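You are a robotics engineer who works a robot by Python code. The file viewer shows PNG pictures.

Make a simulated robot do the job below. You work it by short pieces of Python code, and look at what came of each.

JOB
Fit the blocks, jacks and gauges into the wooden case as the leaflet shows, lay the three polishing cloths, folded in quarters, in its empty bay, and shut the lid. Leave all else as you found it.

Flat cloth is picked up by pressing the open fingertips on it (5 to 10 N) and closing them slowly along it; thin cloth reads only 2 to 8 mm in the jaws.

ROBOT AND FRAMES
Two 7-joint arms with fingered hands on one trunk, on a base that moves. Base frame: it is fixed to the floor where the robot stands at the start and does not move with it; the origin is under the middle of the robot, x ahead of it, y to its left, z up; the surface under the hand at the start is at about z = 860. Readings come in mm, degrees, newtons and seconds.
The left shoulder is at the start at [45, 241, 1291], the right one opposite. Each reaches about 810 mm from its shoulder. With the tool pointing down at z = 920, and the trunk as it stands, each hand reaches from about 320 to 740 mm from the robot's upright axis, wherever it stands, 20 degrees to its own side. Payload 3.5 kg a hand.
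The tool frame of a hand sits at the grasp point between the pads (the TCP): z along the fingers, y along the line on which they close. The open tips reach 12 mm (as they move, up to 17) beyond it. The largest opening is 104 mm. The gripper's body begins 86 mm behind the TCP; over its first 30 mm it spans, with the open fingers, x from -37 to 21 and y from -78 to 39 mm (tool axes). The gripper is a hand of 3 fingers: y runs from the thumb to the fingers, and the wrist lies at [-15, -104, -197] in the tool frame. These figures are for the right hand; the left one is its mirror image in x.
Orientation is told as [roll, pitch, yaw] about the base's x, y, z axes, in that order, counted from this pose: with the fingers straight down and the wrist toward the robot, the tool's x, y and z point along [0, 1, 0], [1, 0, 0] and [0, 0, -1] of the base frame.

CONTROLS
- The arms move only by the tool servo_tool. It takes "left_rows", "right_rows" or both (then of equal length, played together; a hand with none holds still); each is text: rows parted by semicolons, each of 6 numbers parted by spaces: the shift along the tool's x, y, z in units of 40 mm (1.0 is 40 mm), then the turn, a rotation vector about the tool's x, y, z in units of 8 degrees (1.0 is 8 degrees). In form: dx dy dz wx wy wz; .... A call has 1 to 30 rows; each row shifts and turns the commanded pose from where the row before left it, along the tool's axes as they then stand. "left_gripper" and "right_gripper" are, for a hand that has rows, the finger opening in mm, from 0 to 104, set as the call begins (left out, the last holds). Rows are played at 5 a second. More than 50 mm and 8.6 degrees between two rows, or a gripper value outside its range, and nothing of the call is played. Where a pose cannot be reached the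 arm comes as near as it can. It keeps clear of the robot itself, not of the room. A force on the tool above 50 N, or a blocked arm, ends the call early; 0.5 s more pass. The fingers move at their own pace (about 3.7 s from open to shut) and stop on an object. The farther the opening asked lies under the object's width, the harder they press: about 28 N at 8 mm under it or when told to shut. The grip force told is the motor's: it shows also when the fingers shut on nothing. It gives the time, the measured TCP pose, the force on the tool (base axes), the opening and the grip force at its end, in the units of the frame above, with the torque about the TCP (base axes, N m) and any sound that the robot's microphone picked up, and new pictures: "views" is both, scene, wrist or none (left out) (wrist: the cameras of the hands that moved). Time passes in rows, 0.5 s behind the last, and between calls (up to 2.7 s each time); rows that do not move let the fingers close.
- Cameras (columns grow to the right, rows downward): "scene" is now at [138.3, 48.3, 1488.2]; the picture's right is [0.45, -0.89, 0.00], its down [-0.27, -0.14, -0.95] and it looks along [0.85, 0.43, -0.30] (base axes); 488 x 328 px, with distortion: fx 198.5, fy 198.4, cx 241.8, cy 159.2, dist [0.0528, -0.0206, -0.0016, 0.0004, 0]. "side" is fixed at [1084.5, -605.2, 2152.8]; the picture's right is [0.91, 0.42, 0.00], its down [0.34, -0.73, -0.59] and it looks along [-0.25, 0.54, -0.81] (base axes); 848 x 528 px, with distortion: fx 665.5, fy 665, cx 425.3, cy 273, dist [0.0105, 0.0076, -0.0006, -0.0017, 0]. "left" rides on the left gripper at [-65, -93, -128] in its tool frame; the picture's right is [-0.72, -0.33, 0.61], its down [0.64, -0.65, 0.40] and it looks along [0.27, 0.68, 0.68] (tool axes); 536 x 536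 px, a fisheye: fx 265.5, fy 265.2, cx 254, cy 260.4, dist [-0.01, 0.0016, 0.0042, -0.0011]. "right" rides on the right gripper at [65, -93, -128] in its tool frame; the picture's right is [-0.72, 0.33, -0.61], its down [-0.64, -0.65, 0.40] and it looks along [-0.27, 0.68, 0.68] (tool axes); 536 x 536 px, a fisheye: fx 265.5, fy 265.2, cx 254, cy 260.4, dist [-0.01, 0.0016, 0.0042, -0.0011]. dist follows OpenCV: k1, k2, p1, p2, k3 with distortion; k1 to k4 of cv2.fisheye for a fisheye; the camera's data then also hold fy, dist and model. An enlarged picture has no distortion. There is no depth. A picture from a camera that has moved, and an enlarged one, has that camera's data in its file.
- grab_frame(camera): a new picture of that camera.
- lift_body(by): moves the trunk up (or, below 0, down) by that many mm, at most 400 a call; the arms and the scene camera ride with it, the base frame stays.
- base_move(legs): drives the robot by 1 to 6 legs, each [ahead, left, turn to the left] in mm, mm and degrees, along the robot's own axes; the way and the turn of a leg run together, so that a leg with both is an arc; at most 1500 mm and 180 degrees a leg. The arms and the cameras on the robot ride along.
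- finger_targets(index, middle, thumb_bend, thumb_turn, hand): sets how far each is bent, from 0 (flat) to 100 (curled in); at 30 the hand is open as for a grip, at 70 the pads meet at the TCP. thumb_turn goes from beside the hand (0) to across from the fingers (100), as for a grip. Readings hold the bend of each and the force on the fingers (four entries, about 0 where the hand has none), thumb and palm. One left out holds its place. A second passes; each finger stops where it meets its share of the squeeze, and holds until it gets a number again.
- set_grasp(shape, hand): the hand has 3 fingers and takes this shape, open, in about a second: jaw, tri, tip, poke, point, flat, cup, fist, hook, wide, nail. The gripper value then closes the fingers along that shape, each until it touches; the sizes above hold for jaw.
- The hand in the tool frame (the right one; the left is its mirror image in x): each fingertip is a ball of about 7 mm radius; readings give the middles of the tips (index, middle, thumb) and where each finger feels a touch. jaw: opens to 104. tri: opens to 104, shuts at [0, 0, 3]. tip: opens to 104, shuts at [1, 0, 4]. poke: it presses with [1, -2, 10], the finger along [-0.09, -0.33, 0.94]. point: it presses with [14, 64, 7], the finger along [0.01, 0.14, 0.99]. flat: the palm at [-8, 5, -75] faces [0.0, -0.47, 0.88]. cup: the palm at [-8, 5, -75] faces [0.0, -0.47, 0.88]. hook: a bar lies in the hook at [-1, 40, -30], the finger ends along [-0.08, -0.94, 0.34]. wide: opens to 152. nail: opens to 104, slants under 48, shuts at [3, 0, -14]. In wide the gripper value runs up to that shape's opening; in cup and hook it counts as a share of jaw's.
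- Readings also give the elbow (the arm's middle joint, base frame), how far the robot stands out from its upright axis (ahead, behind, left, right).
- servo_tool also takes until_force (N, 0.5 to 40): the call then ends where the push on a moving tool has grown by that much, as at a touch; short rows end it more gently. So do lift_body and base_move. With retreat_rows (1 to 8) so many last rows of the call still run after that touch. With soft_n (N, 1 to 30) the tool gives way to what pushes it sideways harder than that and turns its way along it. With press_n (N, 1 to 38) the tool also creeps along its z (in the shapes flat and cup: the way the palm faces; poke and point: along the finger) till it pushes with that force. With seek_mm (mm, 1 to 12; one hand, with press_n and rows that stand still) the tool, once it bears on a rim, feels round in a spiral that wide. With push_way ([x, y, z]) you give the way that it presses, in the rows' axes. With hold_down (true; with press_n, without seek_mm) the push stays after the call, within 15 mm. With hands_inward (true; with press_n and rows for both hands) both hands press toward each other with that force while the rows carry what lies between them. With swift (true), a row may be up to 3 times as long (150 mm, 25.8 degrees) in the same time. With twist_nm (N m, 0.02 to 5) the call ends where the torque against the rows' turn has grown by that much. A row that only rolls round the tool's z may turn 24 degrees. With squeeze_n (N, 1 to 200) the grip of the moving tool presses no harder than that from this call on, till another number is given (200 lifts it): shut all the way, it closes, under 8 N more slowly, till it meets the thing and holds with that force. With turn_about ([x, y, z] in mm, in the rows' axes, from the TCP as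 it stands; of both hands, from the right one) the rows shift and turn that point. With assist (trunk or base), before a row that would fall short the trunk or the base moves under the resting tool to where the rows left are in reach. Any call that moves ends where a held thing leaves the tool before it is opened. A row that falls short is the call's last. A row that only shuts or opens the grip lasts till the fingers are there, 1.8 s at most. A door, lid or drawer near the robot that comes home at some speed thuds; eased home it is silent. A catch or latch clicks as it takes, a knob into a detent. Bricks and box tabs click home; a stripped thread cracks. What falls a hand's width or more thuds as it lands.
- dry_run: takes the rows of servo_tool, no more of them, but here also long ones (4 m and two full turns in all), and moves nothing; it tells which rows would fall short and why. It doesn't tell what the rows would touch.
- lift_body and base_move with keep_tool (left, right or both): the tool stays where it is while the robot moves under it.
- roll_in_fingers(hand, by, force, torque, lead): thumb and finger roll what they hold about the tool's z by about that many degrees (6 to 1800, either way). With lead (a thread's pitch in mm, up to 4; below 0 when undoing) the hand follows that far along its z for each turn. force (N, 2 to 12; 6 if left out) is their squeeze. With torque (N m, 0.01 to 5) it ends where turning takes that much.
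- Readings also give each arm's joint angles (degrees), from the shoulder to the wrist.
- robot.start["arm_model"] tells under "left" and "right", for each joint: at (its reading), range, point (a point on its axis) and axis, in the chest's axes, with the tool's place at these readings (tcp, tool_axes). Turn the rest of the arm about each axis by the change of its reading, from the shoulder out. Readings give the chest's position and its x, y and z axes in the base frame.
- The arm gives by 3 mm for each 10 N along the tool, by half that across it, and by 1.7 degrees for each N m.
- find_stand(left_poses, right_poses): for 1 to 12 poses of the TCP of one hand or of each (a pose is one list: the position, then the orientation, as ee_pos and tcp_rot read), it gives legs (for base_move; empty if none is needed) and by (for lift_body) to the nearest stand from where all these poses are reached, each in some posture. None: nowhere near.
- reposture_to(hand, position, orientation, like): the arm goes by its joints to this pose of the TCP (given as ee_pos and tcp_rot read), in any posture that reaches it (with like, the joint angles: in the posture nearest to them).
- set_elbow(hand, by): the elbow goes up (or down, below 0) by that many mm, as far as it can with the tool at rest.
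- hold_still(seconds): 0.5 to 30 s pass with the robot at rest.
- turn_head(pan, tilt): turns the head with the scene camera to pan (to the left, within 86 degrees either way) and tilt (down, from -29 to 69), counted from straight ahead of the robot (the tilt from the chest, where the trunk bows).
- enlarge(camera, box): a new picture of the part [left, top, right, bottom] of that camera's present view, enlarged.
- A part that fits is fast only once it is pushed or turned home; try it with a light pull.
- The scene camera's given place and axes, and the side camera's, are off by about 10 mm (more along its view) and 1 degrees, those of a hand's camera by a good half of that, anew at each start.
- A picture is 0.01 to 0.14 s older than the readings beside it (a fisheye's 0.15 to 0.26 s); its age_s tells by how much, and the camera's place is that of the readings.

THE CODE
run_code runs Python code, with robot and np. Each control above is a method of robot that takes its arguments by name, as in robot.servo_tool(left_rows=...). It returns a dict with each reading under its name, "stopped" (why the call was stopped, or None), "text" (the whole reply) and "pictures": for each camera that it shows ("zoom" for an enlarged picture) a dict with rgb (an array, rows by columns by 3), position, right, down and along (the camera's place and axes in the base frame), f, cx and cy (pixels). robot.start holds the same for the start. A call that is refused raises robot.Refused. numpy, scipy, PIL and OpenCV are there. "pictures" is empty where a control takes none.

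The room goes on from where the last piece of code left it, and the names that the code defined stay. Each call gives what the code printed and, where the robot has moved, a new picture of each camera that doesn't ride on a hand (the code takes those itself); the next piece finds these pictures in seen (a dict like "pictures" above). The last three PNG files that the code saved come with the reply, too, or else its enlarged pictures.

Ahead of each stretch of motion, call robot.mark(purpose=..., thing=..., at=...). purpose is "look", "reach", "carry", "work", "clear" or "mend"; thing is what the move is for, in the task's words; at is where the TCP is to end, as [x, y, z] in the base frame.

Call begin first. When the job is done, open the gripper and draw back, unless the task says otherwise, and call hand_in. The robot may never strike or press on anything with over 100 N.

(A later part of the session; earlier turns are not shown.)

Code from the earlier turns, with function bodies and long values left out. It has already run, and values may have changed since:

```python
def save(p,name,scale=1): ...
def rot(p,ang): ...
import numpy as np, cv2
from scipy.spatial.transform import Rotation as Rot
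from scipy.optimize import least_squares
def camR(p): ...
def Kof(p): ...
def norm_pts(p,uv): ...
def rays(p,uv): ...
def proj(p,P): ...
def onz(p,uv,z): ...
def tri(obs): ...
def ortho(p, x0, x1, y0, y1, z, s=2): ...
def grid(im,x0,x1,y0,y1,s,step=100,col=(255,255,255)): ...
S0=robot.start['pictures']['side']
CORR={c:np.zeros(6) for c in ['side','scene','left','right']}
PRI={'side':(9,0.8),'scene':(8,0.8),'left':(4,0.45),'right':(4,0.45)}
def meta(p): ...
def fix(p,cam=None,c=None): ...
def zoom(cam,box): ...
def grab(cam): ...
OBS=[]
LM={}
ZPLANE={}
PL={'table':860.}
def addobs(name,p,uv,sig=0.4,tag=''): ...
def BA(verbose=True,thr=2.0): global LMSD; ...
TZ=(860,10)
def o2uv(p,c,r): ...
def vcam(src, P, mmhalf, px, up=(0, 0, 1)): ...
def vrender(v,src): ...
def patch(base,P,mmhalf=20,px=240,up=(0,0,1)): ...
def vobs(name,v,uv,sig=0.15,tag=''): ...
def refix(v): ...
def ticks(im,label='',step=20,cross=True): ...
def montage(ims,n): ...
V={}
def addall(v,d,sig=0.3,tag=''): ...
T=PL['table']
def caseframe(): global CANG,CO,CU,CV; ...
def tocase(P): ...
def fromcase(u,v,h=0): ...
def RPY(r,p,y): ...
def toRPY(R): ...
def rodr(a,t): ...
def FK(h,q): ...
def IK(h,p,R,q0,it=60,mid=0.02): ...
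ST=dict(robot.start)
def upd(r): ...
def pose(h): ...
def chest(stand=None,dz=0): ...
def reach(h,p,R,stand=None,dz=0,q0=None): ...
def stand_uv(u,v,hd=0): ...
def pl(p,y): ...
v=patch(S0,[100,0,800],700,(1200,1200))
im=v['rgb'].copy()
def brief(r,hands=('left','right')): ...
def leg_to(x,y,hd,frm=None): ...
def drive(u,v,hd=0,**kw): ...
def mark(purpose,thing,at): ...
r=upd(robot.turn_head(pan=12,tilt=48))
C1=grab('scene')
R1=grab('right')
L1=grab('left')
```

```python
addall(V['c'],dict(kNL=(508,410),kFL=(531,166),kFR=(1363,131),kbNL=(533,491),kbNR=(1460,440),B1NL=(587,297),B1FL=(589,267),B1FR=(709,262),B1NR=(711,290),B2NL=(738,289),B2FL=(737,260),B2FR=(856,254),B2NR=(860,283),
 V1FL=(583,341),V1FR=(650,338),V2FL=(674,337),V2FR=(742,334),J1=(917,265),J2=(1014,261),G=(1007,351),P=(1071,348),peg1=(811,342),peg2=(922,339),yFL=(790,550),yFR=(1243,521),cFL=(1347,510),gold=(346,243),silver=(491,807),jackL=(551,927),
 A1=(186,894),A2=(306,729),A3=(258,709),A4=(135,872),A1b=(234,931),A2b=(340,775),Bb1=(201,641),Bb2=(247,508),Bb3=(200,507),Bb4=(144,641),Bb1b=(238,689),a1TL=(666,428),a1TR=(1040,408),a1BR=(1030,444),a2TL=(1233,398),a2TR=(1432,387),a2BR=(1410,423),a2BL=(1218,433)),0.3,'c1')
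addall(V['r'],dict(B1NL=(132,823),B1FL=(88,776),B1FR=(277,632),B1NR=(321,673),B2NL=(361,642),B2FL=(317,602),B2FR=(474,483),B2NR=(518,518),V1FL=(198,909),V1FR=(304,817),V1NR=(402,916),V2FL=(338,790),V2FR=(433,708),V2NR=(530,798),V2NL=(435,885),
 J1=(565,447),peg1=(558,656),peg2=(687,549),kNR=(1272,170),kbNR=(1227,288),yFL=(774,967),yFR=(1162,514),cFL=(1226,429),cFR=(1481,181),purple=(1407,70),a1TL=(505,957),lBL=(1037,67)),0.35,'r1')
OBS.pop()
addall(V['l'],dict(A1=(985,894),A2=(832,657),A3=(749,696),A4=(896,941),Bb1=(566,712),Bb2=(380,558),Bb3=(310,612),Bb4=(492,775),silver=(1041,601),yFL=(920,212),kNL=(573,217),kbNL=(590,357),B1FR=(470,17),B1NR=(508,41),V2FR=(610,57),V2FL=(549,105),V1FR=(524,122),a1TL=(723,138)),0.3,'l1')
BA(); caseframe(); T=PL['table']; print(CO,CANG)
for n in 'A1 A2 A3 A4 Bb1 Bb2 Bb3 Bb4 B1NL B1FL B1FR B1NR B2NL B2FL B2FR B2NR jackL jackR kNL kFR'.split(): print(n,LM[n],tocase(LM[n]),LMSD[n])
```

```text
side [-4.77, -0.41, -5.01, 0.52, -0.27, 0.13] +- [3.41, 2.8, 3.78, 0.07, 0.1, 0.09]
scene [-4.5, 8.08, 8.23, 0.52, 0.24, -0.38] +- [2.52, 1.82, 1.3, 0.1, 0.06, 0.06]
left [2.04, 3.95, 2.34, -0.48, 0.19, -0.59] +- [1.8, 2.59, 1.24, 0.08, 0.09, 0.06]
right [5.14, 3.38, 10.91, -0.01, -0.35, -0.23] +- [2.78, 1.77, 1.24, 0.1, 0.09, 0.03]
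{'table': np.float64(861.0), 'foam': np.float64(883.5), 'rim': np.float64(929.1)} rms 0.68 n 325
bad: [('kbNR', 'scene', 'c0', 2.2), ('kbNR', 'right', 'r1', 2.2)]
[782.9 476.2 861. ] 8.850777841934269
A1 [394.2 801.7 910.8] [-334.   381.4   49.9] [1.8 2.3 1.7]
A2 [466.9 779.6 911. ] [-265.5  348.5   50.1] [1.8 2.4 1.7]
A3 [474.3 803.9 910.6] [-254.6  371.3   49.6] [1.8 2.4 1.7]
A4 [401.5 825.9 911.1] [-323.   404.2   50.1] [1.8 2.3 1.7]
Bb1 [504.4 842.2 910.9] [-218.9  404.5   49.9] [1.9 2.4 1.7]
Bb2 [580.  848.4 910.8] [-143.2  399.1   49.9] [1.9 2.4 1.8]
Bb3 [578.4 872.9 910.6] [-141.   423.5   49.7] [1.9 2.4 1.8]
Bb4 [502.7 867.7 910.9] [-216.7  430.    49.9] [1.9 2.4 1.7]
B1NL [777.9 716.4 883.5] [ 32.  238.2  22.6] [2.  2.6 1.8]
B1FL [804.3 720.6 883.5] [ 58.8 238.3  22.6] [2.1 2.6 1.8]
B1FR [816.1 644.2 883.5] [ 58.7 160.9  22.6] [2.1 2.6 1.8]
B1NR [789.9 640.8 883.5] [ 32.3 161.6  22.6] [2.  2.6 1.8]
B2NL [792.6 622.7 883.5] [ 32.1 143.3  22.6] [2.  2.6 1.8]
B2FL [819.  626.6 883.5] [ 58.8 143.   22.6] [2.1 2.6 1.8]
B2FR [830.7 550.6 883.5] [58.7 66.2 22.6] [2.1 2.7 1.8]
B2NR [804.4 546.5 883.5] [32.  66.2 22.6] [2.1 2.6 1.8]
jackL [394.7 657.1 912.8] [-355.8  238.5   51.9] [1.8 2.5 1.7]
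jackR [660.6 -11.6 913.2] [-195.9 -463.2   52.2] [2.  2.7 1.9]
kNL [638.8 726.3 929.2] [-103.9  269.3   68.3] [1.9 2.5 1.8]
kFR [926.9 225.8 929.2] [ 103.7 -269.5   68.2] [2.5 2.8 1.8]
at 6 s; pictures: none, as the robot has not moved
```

```python
def cur6(h): return np.array(list(ST[h+'_ee_pos'])+list(ST[h+'_tcp_rot']),float)
def P6(p,yaw,roll=0,pitch=0): return np.array([p[0],p[1],p[2],roll,pitch,yaw],float)
def dense(start,wps,blend=40,v=40.,w=7.):
    W=[np.array(start,float)]+[np.array(a,float) for a in wps]
    if abs(W[0][5]-W[1][5])>270: W[0][5]+=360*np.sign(W[1][5]-W[0][5])
    def L(a,b): return max(np.linalg.norm(b[:3]-a[:3])/v,np.linalg.norm(b[3:]-a[3:])/w,1e-6)
    pts=[W[0]]
    for i in range(1,len(W)-1):
        bl=(blend[i-1] if not np.isscalar(blend) else blend)/v
        a=W[i]+(W[i-1]-W[i])*min(0.5,bl/L(W[i-1],W[i])); b=W[i]+(W[i+1]-W[i])*min(0.5,bl/L(W[i],W[i+1]))
        for t in np.linspace(0,1,15): pts.append((1-t)**2*a+2*t*(1-t)*W[i]+t*t*b)
    pts.append(W[-1]); pts=np.array(pts)
    s=np.concatenate([[0],np.cumsum([L(a,b) for a,b in zip(pts[:-1],pts[1:])])])
    return pts,s
def prof(n,ramp=2):
    wt=np.array([min(1,(i+0.7)/(ramp+0.5),(n-1-i+0.5)/(ramp+0.5)) for i in range(n)]); return np.cumsum(wt)/wt.sum(),wt.sum()
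def nrows(S,ramp=2):
    n=1
    while prof(n,ramp)[1]<S and not(n==1 and S<0.3): n+=1
    return n
def sample(pts,s,n,ramp=2):
    f=prof(n,ramp)[0]*s[-1]; return np.stack([np.interp(f,s,pts[:,k]) for k in range(6)],1)
def torows(start,seq):
    p=np.array(start[:3]);R=RPY(*start[3:]);out=[]
    for a in seq:
        R2=RPY(*a[3:]); d=R.T@(a[:3]-p)/40; wv=np.degrees(Rot.from_matrix(R.T@R2).as_rotvec())/8
        out.append(' '.join('%.4f'%x for x in list(d)+list(wv))); p=a[:3];R=R2
    return out
ZERO='0 0 0 0 0 0'
def plan(left=None,right=None,blend=40,v=40.,w=7.,n=None,ramp=2,start=None):
    D={}
    for h,wp in (('left',left),('right',right)):
        if wp is None: continue
        wp=np.atleast_2d(np.array(wp,float)); st=cur6(h) if start is None else start[h]; D[h]=(st,)+dense(st,wp,blend,v,w)
    N=max([nrows(d[2][-1],ramp) for d in D.values()]+[n or 1])
    return {h:torows(d[0],sample(d[1],d[2],N,ramp)) for h,d in D.items()}
def move(left=None,right=None,lg=None,rg=None,blend=40,v=40.,w=7.,n=None,ramp=2,pre=0,post=0,quiet=False,**kw):
    rows=plan(left,right,blend,v,w,n,ramp)
    rows={h:[ZERO]*pre+r+[ZERO]*post for h,r in rows.items()}
    N=len(next(iter(rows.values())))
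    for h,g in (('left',lg),('right',rg)):
        if g is not None and h not in rows: rows[h]=[ZERO]*N
    k=int(np.ceil(N/30)); m=int(np.ceil(N/k))
    for i in range(0,N,m):
        a={h+'_rows':'; '.join(r[i:i+m]) for h,r in rows.items()}
        if lg is not None: a['left_gripper']=lg
        if rg is not None: a['right_gripper']=rg
        r=upd(robot.servo_tool(**a,**kw))
        if r['stopped']: break
    if not quiet: print('rows',N,end=' '); brief(r,tuple(rows))
    return r
def grip(h,g,n=2,quiet=False,**kw):
    r=upd(robot.servo_tool(**{h+'_rows':'; '.join([ZERO]*n),h+'_gripper':g},**kw))
    if not quiet: brief(r,(h,)); print('  tips',r[h+'_fingertips'],'ff',r[h+'_finger forces'])
    return r
def dry(left=None,right=None,nmax=30,**kw):
    D={h:np.atleast_2d(np.array(wp,float)) for h,wp in (('left',left),('right',right)) if wp is not None}
    a={}
    for h,wp in D.items():
        st=cur6(h); pts,s=dense(st,wp,1); f=np.linspace(0,s[-1],nmax-len(wp)+1)[1:]
        sw=np.concatenate([[0],np.cumsum([max(np.linalg.norm(b[:3]-a_[:3])/40,np.linalg.norm(b[3:]-a_[3:])/7) for a_,b in zip([st]+list(wp[:-1]),wp)])])[1:]
        f=np.sort(np.concatenate([f,np.minimum(sw,s[-1])])); seq=np.stack([np.interp(f,s,pts[:,k]) for k in range(6)],1)
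        a[h+'_rows']='; '.join(torows(st,seq)); print(h,'waypoints at rows',[int(np.searchsorted(f,x-1e-3))+1 for x in sw])
    r=robot.dry_run(**a,**kw); print(r['text']); return r
def C6(u,v,h,yaw=0,roll=0,pitch=0): return P6(fromcase(u,v,h),CANG+yaw,roll,pitch)
def blockpose(n):
    c=np.mean([LM[n+str(i)] for i in (1,2,3,4)],0); d=LM[n+'2']-LM[n+'1']+LM[n+'3']-LM[n+'4']
    return c,np.degrees(np.arctan2(d[1],d[0]))
cA,aA=blockpose('A');cB,aB=blockpose('Bb');print(cA,aA,cB,aB)
up=lambda p,d: np.array(p,float)+np.array([0,0,d]+[0]*(len(p)-3))
gA=P6(up(cA,-12),aA+90); gB=P6(up(cB,-12),aB-90)
dry(right=[up(gA,70),gA,up(gA,110),C6(45,105,130),C6(45,105,46)])
dry(left=[up(gB,70),gB,up(gB,110),C6(45,200,130),C6(45,200,46)])
```

```text
[434.2 802.8 910.9] -16.83955969323939 [541.4 857.8 910.8] 4.32803346843554
right waypoints at rows [9, 12, 15, 27, 31]
every row is in reach
right fingertips at the last pose, as now bent (base frame): [[868.0, 602.0, 903.0], [872.0, 585.0, 902.0], [753.0, 578.0, 904.0]]
left waypoints at rows [11, 13, 16, 27, 31]
every row is in reach
left fingertips at the last pose, as now bent (base frame): [[855.0, 684.0, 905.0], [853.0, 701.0, 904.0], [739.0, 672.0, 905.0]]
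at 6 s; pictures: scene, side
```

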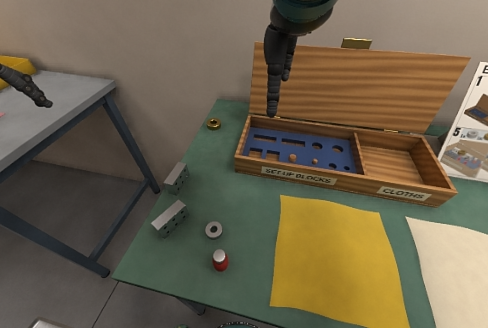

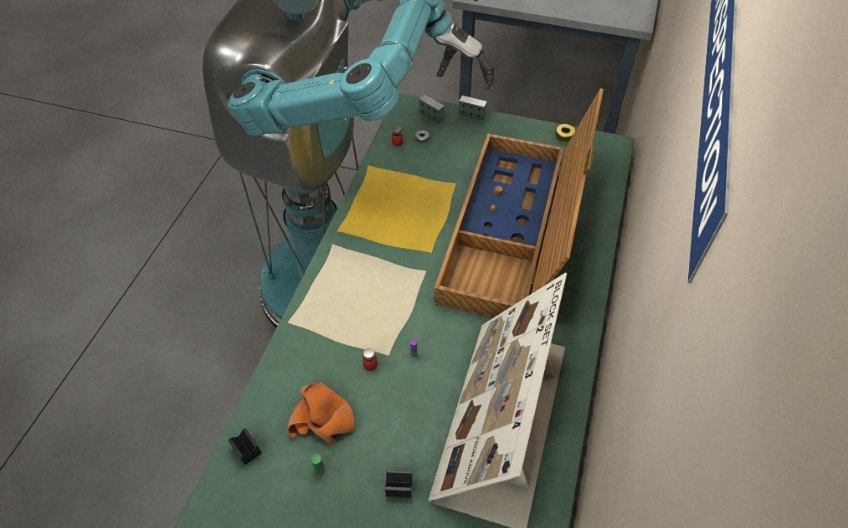

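```python
mark('reach','first steel block',gA[:3])
r=move(right=[up(gA,110),up(gA,45)],rg=48,blend=60)
print(r['right_fingertips'])
R2=grab('right'); C2=grab('scene')
V['r']=patch(R2,cA+[20,20,0],130,(1200,900)); save(V['r']['rgb'],'a.png')
save(R2,'b.png',1.5)
L2=grab('left');V['l']=patch(L2,cA+[0,0,40],120,(1000,800)); save(V['l']['rgb'],'c.png')
```

```text
rows 13 t=9.5 stopped=None base=[139.0, 524.9, 8.5]
 right pos [433.7, 802.7, 943.5] uvh [-294.8  376.4   82.5] rot [0.0, -0.2, 73.2] F [-0.1, 0.4, 0.4] T [-0.08, -0.01, 0.0] gap 47.5 grip 0.2 elbow [507.0, 433.0, 1146.0] q [87.0, -12.4, -93.0, 92.8, -126.9, 62.8, -132.2]
  right joints allow a turn about the tool's z of: [40.0, -20.0]
[[5.7, 30.4, 3.8], [-10.5, 31.0, 2.4], [-0.5, -30.9, 3.7]]
at 9 s; pictures: scene, side, a.png, b.png, c.png
```

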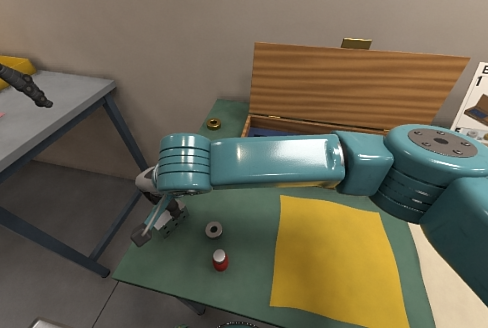

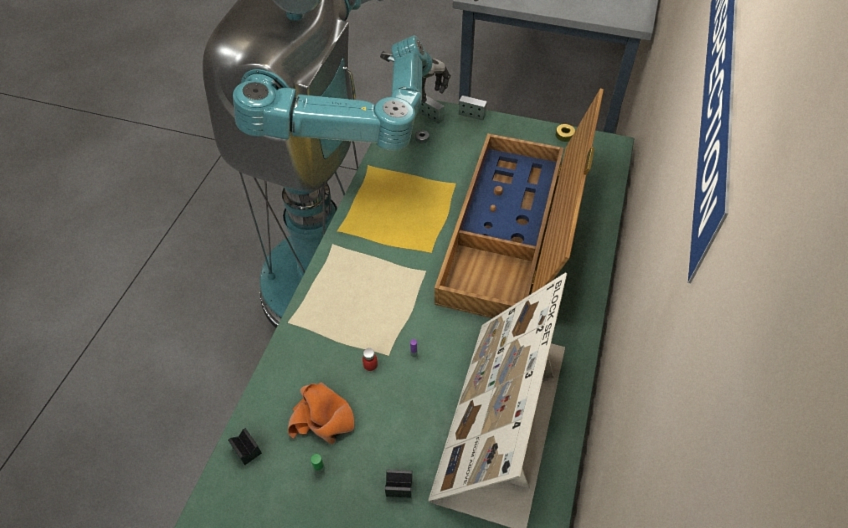

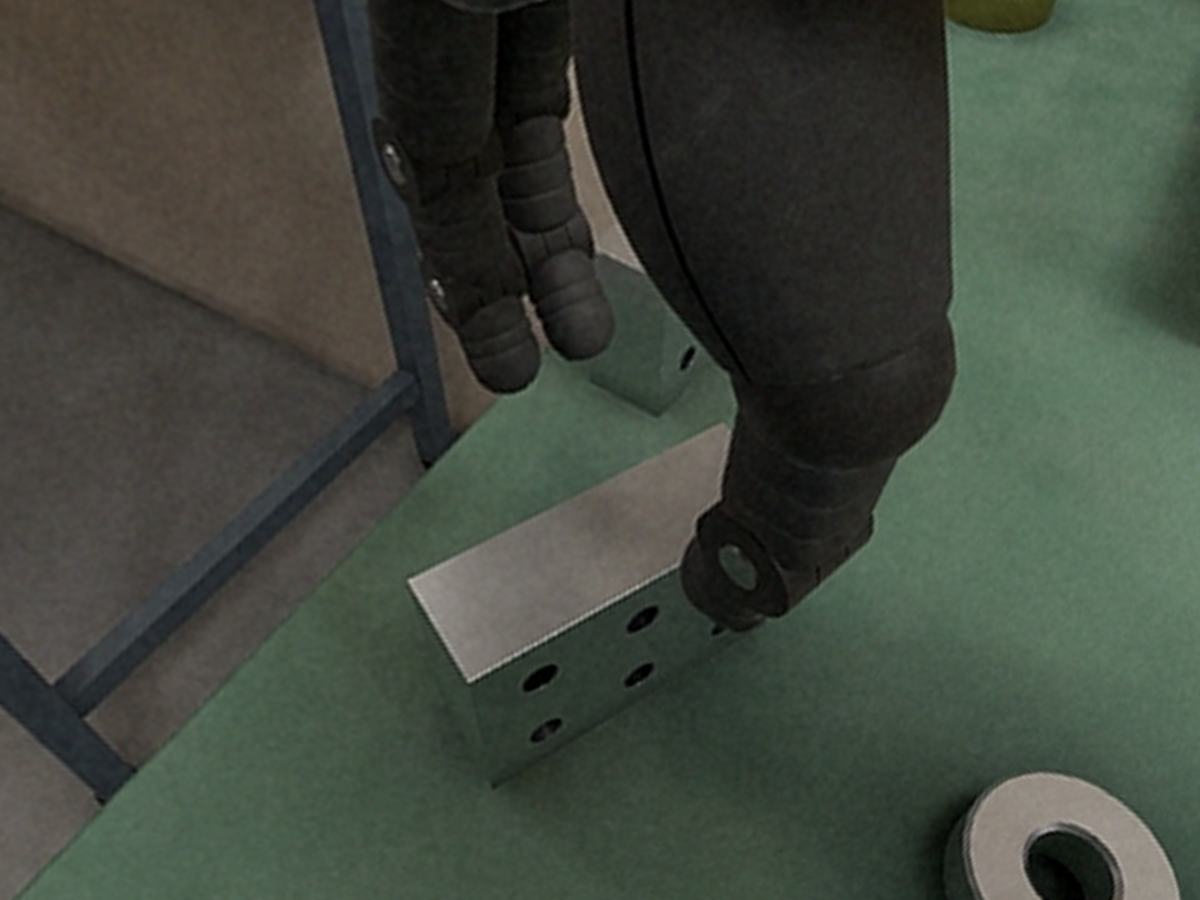

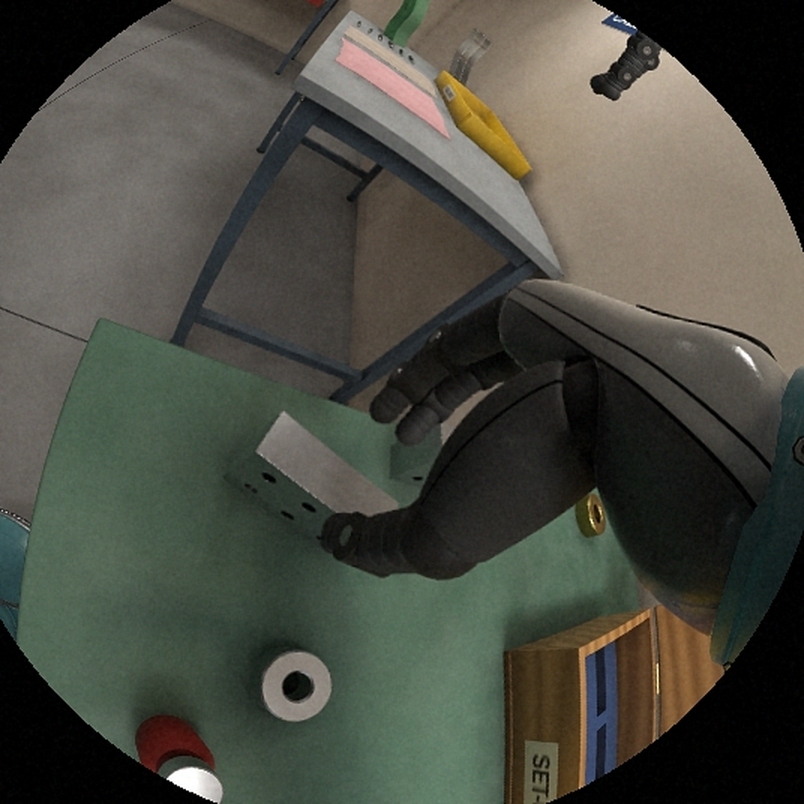

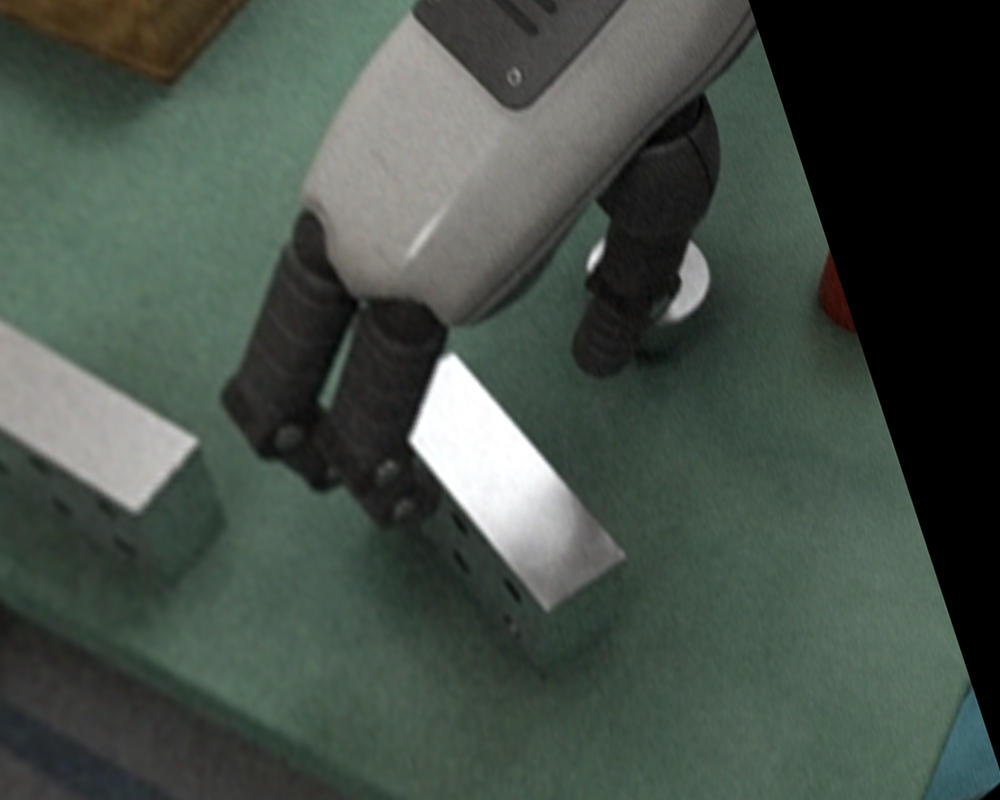

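```python
def tips(h):
    p,R=pose(h); return p+np.array(ST[h+'_fingertips'])@R.T
v=V['r']
print(proj(v,tips('right')), proj(v,[LM[n] for n in ('A1','A4','A3','A1b','Bb1b','silver')]))
addall(v,dict(A1=(469,683),A4=(408,581),A3=(724,422),A1b=(493,786),Bb1b=(657,415)),0.3,'r2')
for n,uv in dict(silver=(297,686),kbNL=(505,650),kNL=(581,646),gold=(594,514)).items(): addobs(n,R2,(np.array(uv)+.5)/1.5-.5,0.8,'r2')
BA(); caseframe(); T=PL['table']
v=refix(v); print(proj(v,tips('right')))
cA,aA=blockpose('A');cB,aB=blockpose('Bb');print(cA,aA,cB,aB,CO,CANG)
```

```text
[[497.3 375. ]
 [568.7 336.1]
 [720.9 596.5]] [[ 468.   706.8]
 [ 406.7  601. ]
 [ 724.5  440.3]
 [ 490.2  805.5]
 [ 659.4  424.7]
 [1077.7  895.8]]
side [-1.67, -4.3, -2.93, 0.48, -0.32, 0.05] +- [2.55, 2.13, 2.21, 0.07, 0.09, 0.08]
scene [-8.23, 8.24, 9.38, 0.55, 0.2, -0.45] +- [0.7, 0.7, 1.0, 0.1, 0.04, 0.04]
left [0.33, 7.24, 3.52, -0.47, 0.11, -0.66] +- [1.14, 0.93, 0.97, 0.06, 0.09, 0.05]
right [1.1, 1.85, 10.04, 0.12, -0.28, -0.26] +- [0.93, 0.83, 1.02, 0.09, 0.08, 0.02]
{'table': np.float64(860.3), 'foam': np.float64(883.0), 'rim': np.float64(928.7)} rms 0.74 n 334
bad: [('kbNR', 'scene', 'c0', 2.3), ('kbNR', 'right', 'r1', 2.3), ('kNL', 'right', 'r2', 2.7), ('gold', 'right', 'r2', 3.1)]
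[[515.  361.1]
 [585.6 322.8]
 [740.5 577.9]]
[433.3 806.5 910.2] -16.7860633948656 [540.4 861.7 910.2] 4.408805498403975 [782.6 480.5 860.3] 8.945346893365057
at 9 s; pictures: none, as the robot has not moved
```

```python
# stand index per observation is kept in OST; the present stand is the reference
OST=[0 if (o[6] in('coarse','s0','r0','c0','l0')) else 1 for o in OBS]
STC=[np.array([0.,0.]),np.array([139.,525.])]   # where the robot stood
DR=[np.zeros(3),np.zeros(3)]
TIPO=[]  # (cam, point in told camera frame, direction seen, sigma)
def addobs(name,p,uv,sig=0.4,tag=''):
    f0={'side':665.,'scene':198.,'left':265.,'right':265.}[p['cam']]
    OBS.append((name,p['cam'],camR(p),np.array(p['position'],float),norm_pts(p,uv)[0],sig/f0,tag)); OST.append(0 if p['cam']=='side' else len(STC)-1)
def tipobs(v,P,uv,mm=0.6):
    q=fix(v['src'],c=v['corr']); d=camR(q).T@rays(v,uv)[0]
    X=camR(v['src']).T@(P-v['src']['position']); TIPO.append((v['cam'],X,d,mm/np.linalg.norm(X)))
def newstand():
    STC.append(np.array(ST['robot x, y, heading'][:2],float)); DR.append(np.zeros(3))
DSIG=(4.,0.25)
_fix0=fix
def fix(p,cam=None,c=None):
    q=_fix0(p,cam,c)
    if (cam or p['cam'])=='side':
        Rz=rodr([0,0,1],np.radians(DR[0][2])); c0=np.array([*STC[0],0])
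        q['position']=Rz@(q['position']-c0)+c0+[DR[0][0],DR[0][1],0]
        for k in('right','down','along'): q[k]=Rz@q[k]
    return q
def BA(verbose=True,thr=2.5):
    names=sorted({o[0] for o in OBS}); cams=list(CORR); pls=list(PL); ns=len(STC)
    for n in names:
        if n not in LM:
            oo=[o for o in OBS if o[0]==n]
            if len(oo)>1:
                A=np.zeros((3,3));b=np.zeros(3)
                for o in oo:
                    d=o[2]@o[4];M=np.eye(3)-np.outer(d,d);A+=M;b+=M@o[3]
                LM[n]=np.linalg.lstsq(A+1e-9*np.eye(3),b,rcond=None)[0]
            else:
                o=oo[0];d=o[2]@o[4];LM[n]=o[3]+d*(880-o[3][2])/d[2]
    ni={n:i for i,n in enumerate(names)}
    x0=np.concatenate([CORR[c] for c in cams]+[[PL[k] for k in pls]]+DR[:-1]+[LM[n] for n in names])
    Rs=np.array([o[2] for o in OBS]);Ps=np.array([o[3] for o in OBS]);Ds=np.array([o[4] for o in OBS]);Sg=np.array([o[5] for o in OBS])
    ci=np.array([cams.index(o[1]) for o in OBS]);li=np.array([ni[o[0]] for o in OBS]);si=np.array(OST);SC=np.array(STC)
    E1=np.cross(Ds,[0,1,0.01]);E1/=np.linalg.norm(E1,axis=1)[:,None];E2=np.cross(Ds,E1)
    k1=24+len(pls); k0=k1+3*(ns-1)
    zp=[(ni[n],24+pls.index(k),off,s) for n,(k,off,s) in ZPLANE.items() if n in ni]; zp=np.array(zp)
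    def res(x):
        C=x[:24].reshape(4,6);X=x[k0:].reshape(-1,3);D=np.vstack([x[k1:k0].reshape(-1,3),np.zeros(3)])
        dR=Rot.from_rotvec(np.radians(C[:,3:])).as_matrix()
        W=X[li].copy(); w=W[:,:2]-SC[si]-D[si,:2]; a=np.radians(D[si,2])
        W[:,0]=SC[si,0]+np.cos(a)*w[:,0]+np.sin(a)*w[:,1]; W[:,1]=SC[si,1]-np.sin(a)*w[:,0]+np.cos(a)*w[:,1]
        Xc=np.einsum('nij,ni->nj',Rs,W-Ps)-C[ci,:3]
        Xc=np.einsum('nij,ni->nj',dR[ci],Xc); Xc/=np.linalg.norm(Xc,axis=1)[:,None]
        r=[(np.stack([(Xc*E1).sum(1),(Xc*E2).sum(1)],1)/Sg[:,None]).ravel()]
        for cam,P,d,s in TIPO:
            i=cams.index(cam); y=dR[i].T@(P-C[i,:3]); r.append(np.cross(y/np.linalg.norm(y),d)/s)
        for i,c in enumerate(cams): r+= [C[i,:3]/PRI[c][0],C[i,3:]/PRI[c][1]]
        r.append((X[zp[:,0].astype(int),2]-x[zp[:,1].astype(int)]-zp[:,2])/zp[:,3])
        r.append([(x[24+pls.index('table')]-TZ[0])/TZ[1]])
        r.append((np.diff(D,axis=0)/[DSIG[0],DSIG[0],DSIG[1]]).ravel())
        r.append((x[24:]-x0[24:])*1e-4)
        return np.concatenate(r)
    s=least_squares(res,x0,loss='soft_l1',f_scale=2.0,x_scale='jac',max_nfev=40)
    x=s.x
    for i,c in enumerate(cams): CORR[c]=x[6*i:6*i+6]
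    for i,k in enumerate(pls): PL[k]=x[24+i]
    for i in range(ns-1): DR[i]=x[k1+3*i:k1+3*i+3]
    for n in names: LM[n]=x[k0+3*ni[n]:k0+3*ni[n]+3]
    r=s.fun[:2*len(OBS)].reshape(-1,2); e=np.linalg.norm(r,axis=1)
    cov=np.linalg.pinv(s.jac.T@s.jac); sd=np.sqrt(np.diag(cov))
    global LMSD,T; LMSD={n:sd[k0+3*ni[n]:k0+3*ni[n]+3] for n in names}
    caseframe(); T=PL['table']
    if verbose:
        for i,c in enumerate(cams): print(c,np.round(CORR[c],2).tolist(),'+-',np.round(sd[6*i:6*i+6],2).tolist())
        print('drift',[np.round(d,2).tolist() for d in DR[:-1]],np.round(sd[k1:k0][-3:],2).tolist())
        print({k:round(float(v),1) for k,v in PL.items()},'rms',round(float(np.sqrt((e**2).mean())),2),'n',len(OBS),'cost',round(s.cost,1),'case',CO,round(CANG,2))
        print('bad:',[(o[0],o[1],o[6],round(float(v),1)) for o,v in zip(OBS,e) if v>thr])
tp=tips('right'); tipobs(V['r'],tp[0],(504,357)); tipobs(V['r'],tp[1],(578,324))
BA()
v=refix(V['r']); print(proj(v,tips('right')))
cA,aA=blockpose('A');cB,aB=blockpose('Bb');print(cA,aA,cB,aB)
```

```text
side [-4.48, -4.83, -1.0, 0.44, -0.27, 0.14] +- [2.94, 2.18, 3.18, 0.07, 0.11, 0.11]
scene [-8.32, 8.11, 9.74, 0.51, 0.34, -0.45] +- [0.98, 0.72, 0.69, 0.08, 0.1, 0.05]
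left [1.51, 5.95, 3.58, -0.39, 0.16, -0.61] +- [0.96, 0.81, 0.75, 0.08, 0.09, 0.07]
right [1.22, 2.95, 9.82, 0.08, -0.17, -0.19] +- [0.43, 0.53, 0.7, 0.11, 0.08, 0.05]
drift [[-0.79, 1.89, -0.01]] [0.79, 1.18, 0.05]
{'table': 861.4, 'foam': 884.0, 'rim': 929.6} rms 0.74 n 334 cost 96.8 case [781.3 479.3 861.4] 8.85
bad: [('kNL', 'right', 'r2', 2.5), ('gold', 'right', 'r2', 3.0)]
[[507.9 360.3]
 [578.6 322.1]
 [732.5 576.4]]
[433.6 805.  911. ] -16.85633406301477 [540.5 859.9 911. ] 4.303111382106455
at 9 s; pictures: none, as the robot has not moved
```

```python
gA=P6(up(cA,-13),aA+90)
r=move(right=gA,v=25)
r=grip('right',14,n=6)
R3=grab('right')
V['r']=patch(R3,cA+[0,0,-15],80,(1000,800)); v=V['r']
im=v['rgb'].copy()
def dots(im,v,P,col=(255,0,255),r=2):
    for u in proj(v,P): cv2.circle(im,(int(round(u[0]*8)),int(round(u[1]*8))),r*8,col,-1,cv2.LINE_AA,3)
dots(im,v,[LM[n] for n in ('A1','A2','A3','A4','A1b','A2b')]); save(im,'a.png')
```

```text
rows 5 t=10.9 stopped=None base=[138.9, 524.9, 8.5]
 right pos [434.5, 804.6, 898.2] uvh [-292.6  374.8   36.8] rot [-0.2, 0.3, 73.2] F [0.0, 0.1, 0.6] T [-0.07, 0.0, 0.0] gap 47.5 grip 0.0 elbow [493.0, 432.0, 1096.0] q [76.6, -12.7, -92.3, 89.3, -134.7, 63.9, -136.9]
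  right joints allow a turn about the tool's z of: [40.0, -20.0]
t=13.1 stopped=None base=[138.9, 524.9, 8.5]
 right pos [434.3, 804.8, 898.1] uvh [-292.8  375.    36.7] rot [-0.2, 0.2, 73.2] F [-0.7, 1.1, 0.6] T [-0.17, -0.05, -0.02] gap 20.0 grip 21.0 elbow [493.0, 432.0, 1096.0] q [76.6, -12.7, -92.4, 89.4, -134.7, 63.8, -136.8]
  left_mean force: [-0.24, 0.86, 0.97]
  right_mean force: [-0.41, 0.65, 0.67]
  right_touch: [[6.6, 12.6, 4.3], [-10.8, 13.1, 4.0], [0.3, -13.4, 1.9]]
  right joints allow a turn about the tool's z of: [40.0, -20.0]
  tips [[5.9, 17.1, 4.5], [-11.1, 17.0, 4.2], [0.2, -17.3, 2.1]] ff [12.9, 6.9, 0.0, 0.0, 19.9, 0.0]
at 13 s; pictures: scene, side, a.png
```

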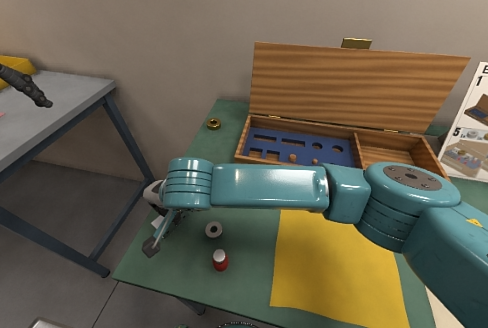

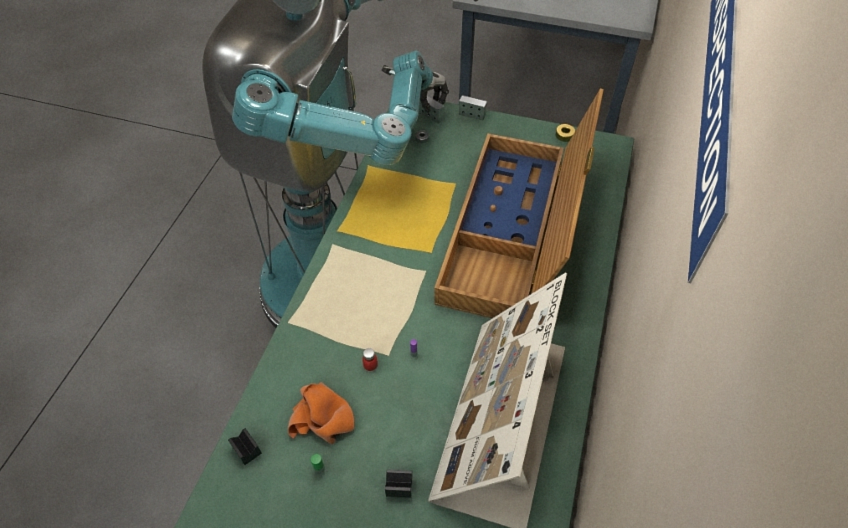

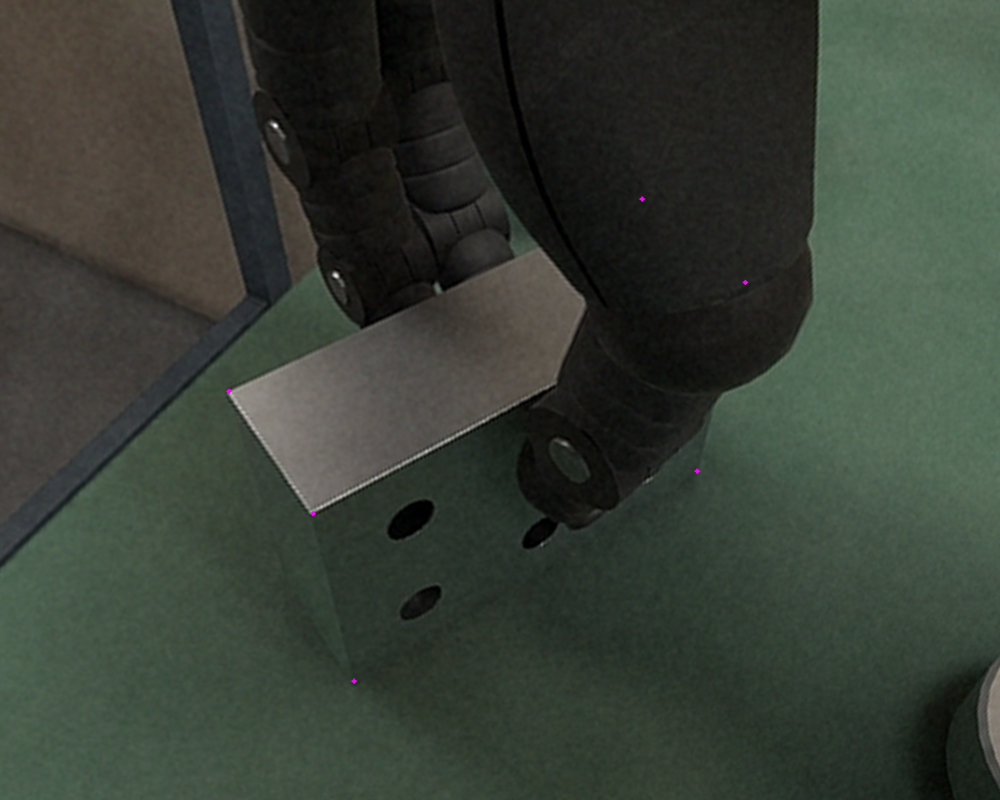

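```python
def pocket(n): return np.mean([LM[n+k] for k in('NL','FL','FR','NR')],0)
print(tocase(pocket('B1')),tocase(pocket('B2')))
p,R=pose('right'); offA=R.T@(cA-p); print(offA)
tB2=P6(pocket('B2'),CANG); tB2[2]=T+8+36.7
mark('carry','first steel block',tB2[:3])
c=cur6('right')
r=move(right=[up(c,105),up(tB2,100),up(tB2,24)],blend=[50,30],v=36)
R4=grab('right');C4=grab('scene')
def boxpts(c,R,d):
    return np.array([c+R@(np.array([i,j,k])*d/2) for i in(-1,1) for j in(-1,1) for k in(-1,1)])
p,R=pose('right'); bx=boxpts(p+R@(offA+[0,0,25]),R,np.array([76,25,50]))
v=patch(R4,pocket('B2')+[0,0,25],90,(1100,900)); V['r']=v; im=v['rgb'].copy(); dots(im,v,bx); dots(im,v,[LM['B2'+k] for k in('NL','FL','FR','NR')],(0,255,0)); save(im,'a.png')
v=patch(C4,pocket('B2')+[0,0,25],90,(800,600)); V['c']=v; im=v['rgb'].copy(); dots(im,v,bx); dots(im,v,[LM['B2'+k] for k in('NL','FL','FR','NR')],(0,255,0))
v=patch(S0,pocket('B2')+[0,0,25],90,(800,600)); V['s']=v; im2=v['rgb'].copy(); dots(im2,v,bx); dots(im2,v,[LM['B2'+k] for k in('NL','FL','FR','NR')],(0,255,0)); save(np.hstack([im,im2]),'b.png')
```

```text
[ 45.3 199.1  22.6] [ 45.3 104.3  22.6]
[  0.7   0.  -12.9]
rows 19 t=17.5 stopped=None base=[138.9, 524.9, 8.5]
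 right pos [809.7, 589.2, 928.1] uvh [ 44.9 104.2  66.7] rot [0.1, 0.3, 9.0] F [0.2, 0.5, -6.6] T [-0.09, 0.05, -0.01] gap 20.0 grip 20.6 elbow [540.0, 338.0, 1161.0] q [90.4, 6.6, -92.5, 55.6, -125.0, 61.2, -120.7]
  right_touch: [[6.2, 13.1, 3.9], [-10.7, 13.2, 3.7], [-0.2, -13.1, 2.1]]
  right joints allow a turn about the tool's z of: [40.0, -30.0]
at 17 s; pictures: scene, side, a.png, b.png
```

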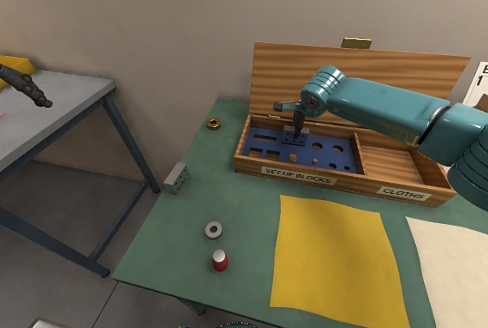

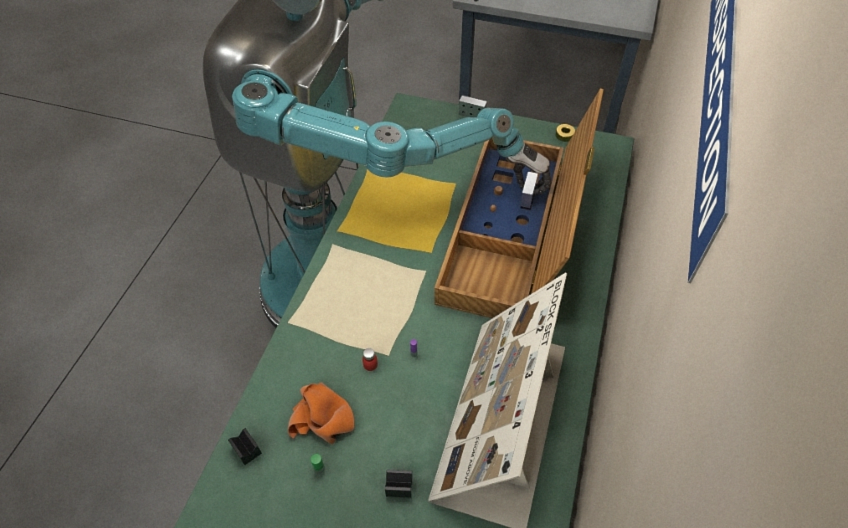

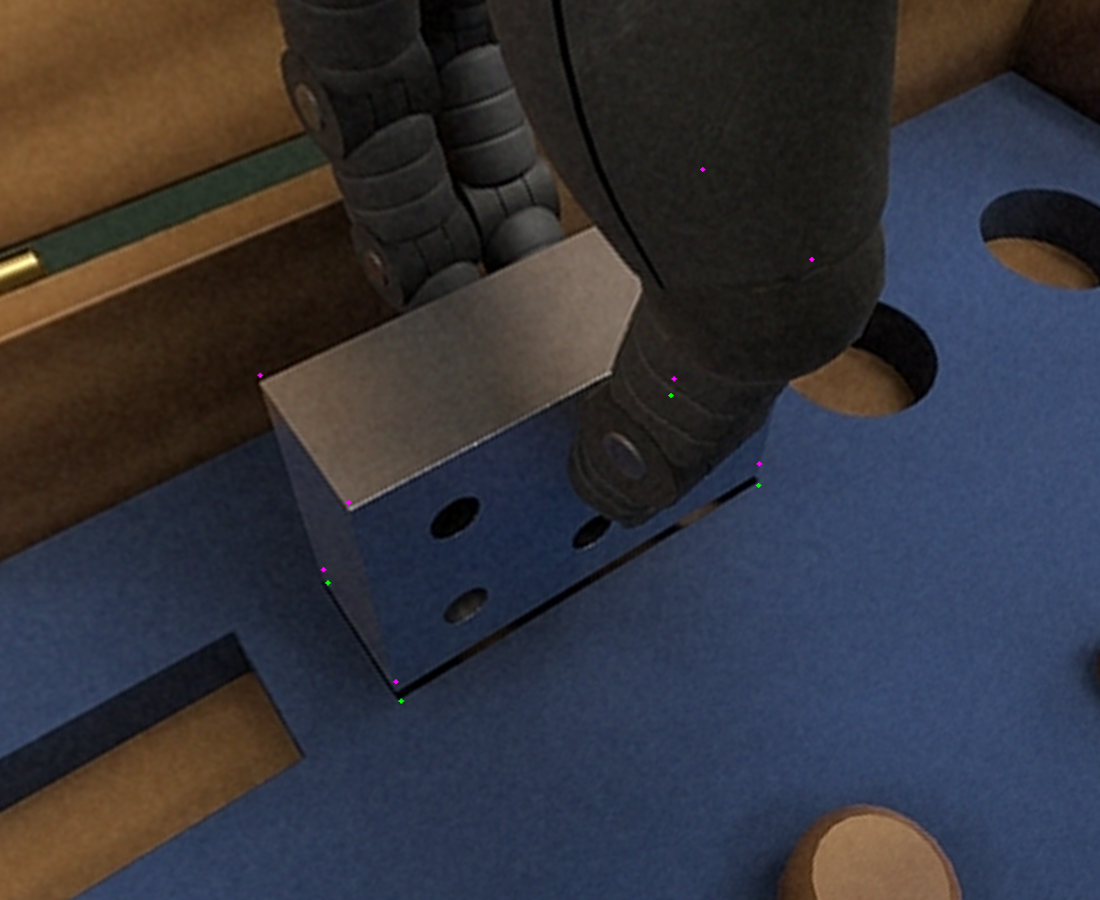

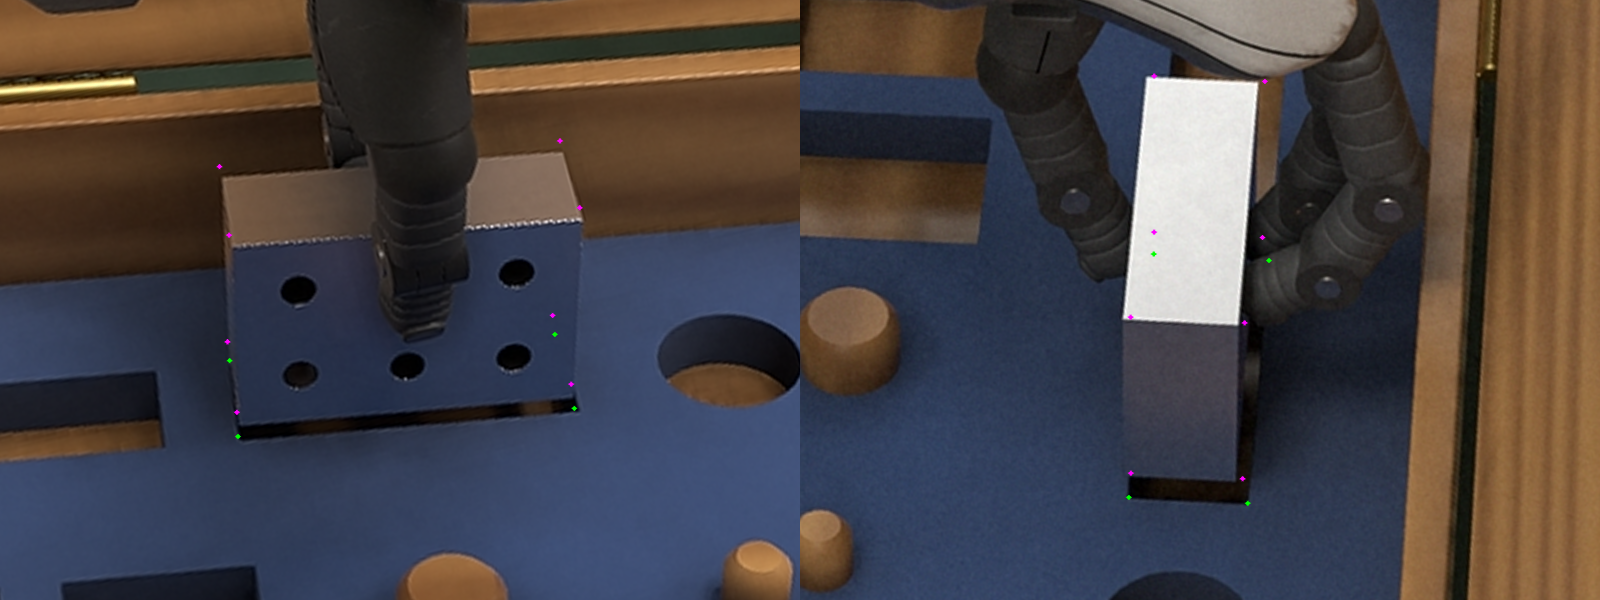

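```python
def anchor(v,refs):
    # turn the view so that the reference points fall on their picks
    v=refix(v)
    if not refs: return v
    P=np.array([LM[n] if isinstance(n,str) else n for n,_ in refs]); U=np.array([u for _,u in refs],float)
    d=(U-proj(v,P)); w=dict(v); w['cx']=v['cx']+d[:,0].mean(); w['cy']=v['cy']+d[:,1].mean()
    print('  anchor',v['cam'],d.mean(0),'spread',np.abs(d-d.mean(0)).max().round(1),'px/mm',round(v['f']/np.linalg.norm(P[0]-v['position']),1)); return w
def fitbox(views,dims,c0,ang0,freed=True):
    # points are given as (i,j,k) in halves of dims along u, v, up
    def pts(x,I):
        R=rodr([0,0,1],np.radians(ang0+x[5]))@Rot.from_rotvec(np.radians([x[3],x[4],0])).as_matrix()
        return c0+x[:3]+(np.array(I)*(np.array(dims)+x[6:9])/2)@R.T
    def res(x):
        r=[x[6:9]*(0.5 if freed else 10),x[3:6]*0.02]
        for v,d in views:
            P=pts(x,list(d.keys())); r.append(((proj(v,P)-np.array(list(d.values())))*np.linalg.norm(c0-v['position'])/v['f']).ravel())
        return np.concatenate(r)
    s=least_squares(res,np.zeros(9)); x=s.x
    print('centre',tocase(c0+x[:3]),'bottom',tocase(pts(x,[(0,0,-1)]))[0],'tilt about u,v',x[3:5],'yaw',round(ang0+x[5]-CANG,2),'dims',np.array(dims)+x[6:9],'rms',np.sqrt((s.fun**2).mean()).round(2))
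    return pts(x,[(0,0,-1)])[0],x
vr=anchor(V['r'],[('B2NL',(401,699)),('B2NR',(759,483)),('B1FR',(234,631)),('B1NR',(305,757))])
vc=anchor(V['c'],[('B2NL',(239,439)),('B2NR',(579,411)),('B1FR',(157,371)),('B1NR',(164,446))])
vs=anchor(V['s'],[('B2NR',(329,498)),('B2FR',(449,503))])
b,x=fitbox([(vr,{(-1,1,1):(350,510),(1,1,1):(260,381),(-1,1,-1):(398,690)}),
 (vc,{(1,1,1):(222,178),(1,-1,1):(563,152),(-1,-1,1):(584,219),(-1,1,1):(231,246),(-1,1,-1):(239,425),(-1,-1,-1):(575,397)}),
 (vs,{(-1,1,1):(347,77),(1,1,1):(459,82),(1,-1,1):(441,325),(-1,-1,1):(323,319),(-1,-1,-1):(324,476),(1,-1,-1):(436,481)})],(25,75,50),pocket('B2')+[0,0,32],CANG)
print(tocase(pocket('B2')))
```

```text
anchor right [ 1.3 -2.6] spread 3.6 px/mm 5.9
  anchor scene [4.6 3.4] spread 3.1 px/mm 4.4
  anchor side [1.2 0.7] spread 0.6 px/mm 4.5
centre [ 43.4 105.4  53.6] bottom [ 43.2 105.5  28.4] tilt about u,v [0.3 0.5] yaw 0.05 dims [25.3 76.2 50.4] rms 0.25
[ 45.3 104.3  22.6]
at 17 s; pictures: none, as the robot has not moved
```

```python
c=cur6('right'); d=pocket('B2')-b; d[2]=0
t1=c.copy(); t1[:3]+=d
r=move(right=[up(t1,-2),up(t1,-25)],blend=2,v=5,ramp=1,until_force=8)
```

```text
rows 7 t=19.2 stopped=None base=[138.9, 524.9, 8.5]
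 right pos [812.2, 588.6, 906.5] uvh [ 47.3 103.2  45.1] rot [0.1, 0.0, 8.9] F [-3.0, -0.7, -0.1] T [0.0, -0.09, 0.0] gap 20.5 grip 21.9 elbow [537.0, 343.0, 1149.0] q [88.3, 5.5, -93.4, 52.8, -126.3, 58.3, -120.7]
  right_touch: [[5.1, 12.8, 3.1], [-12.4, 11.9, 3.1], [-0.4, -12.6, 2.4]]
  right joints allow a turn about the tool's z of: [30.0, -30.0]
at 19 s; pictures: scene, side
```

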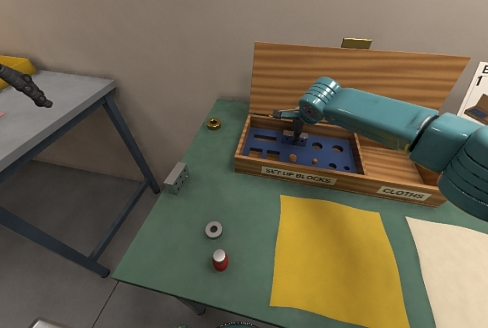

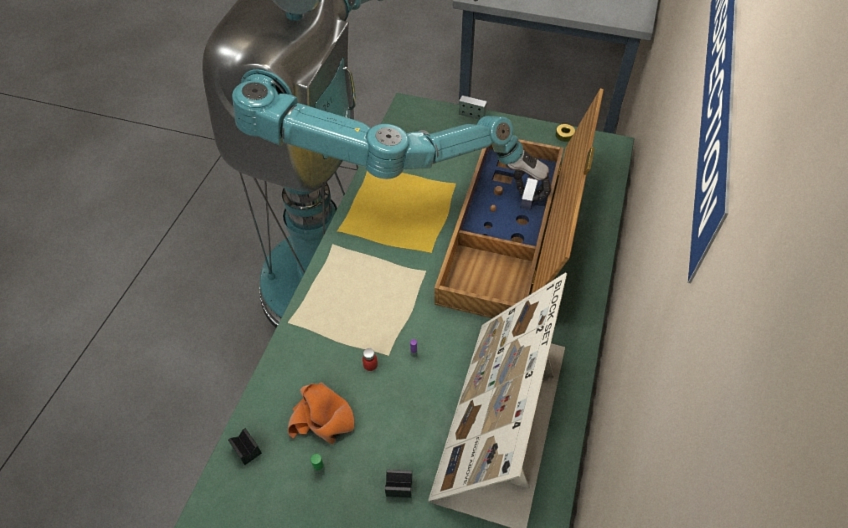

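```python
def look(P,mm=90,cams=('scene','side'),px=(700,560),pts=None,name='a.png'):
    ims=[]
    for cam in cams:
        b=S0 if cam=='side' else grab(cam)
        v=patch(b,P,mm,px); V[cam[0] if cam!='scene' else 'c']=v; im=v['rgb'].copy()
        if pts is not None: dots(im,v,pts)
        ims.append(im)
    save(np.hstack(ims),name)
look(pocket('B2')+[0,0,25],pts=boxpts(pocket('B2')+[0,0,33-22.6],RPY(0,0,CANG),np.array([76,25.3,50.4])))
```

```text
at 19 s; pictures: a.png
```

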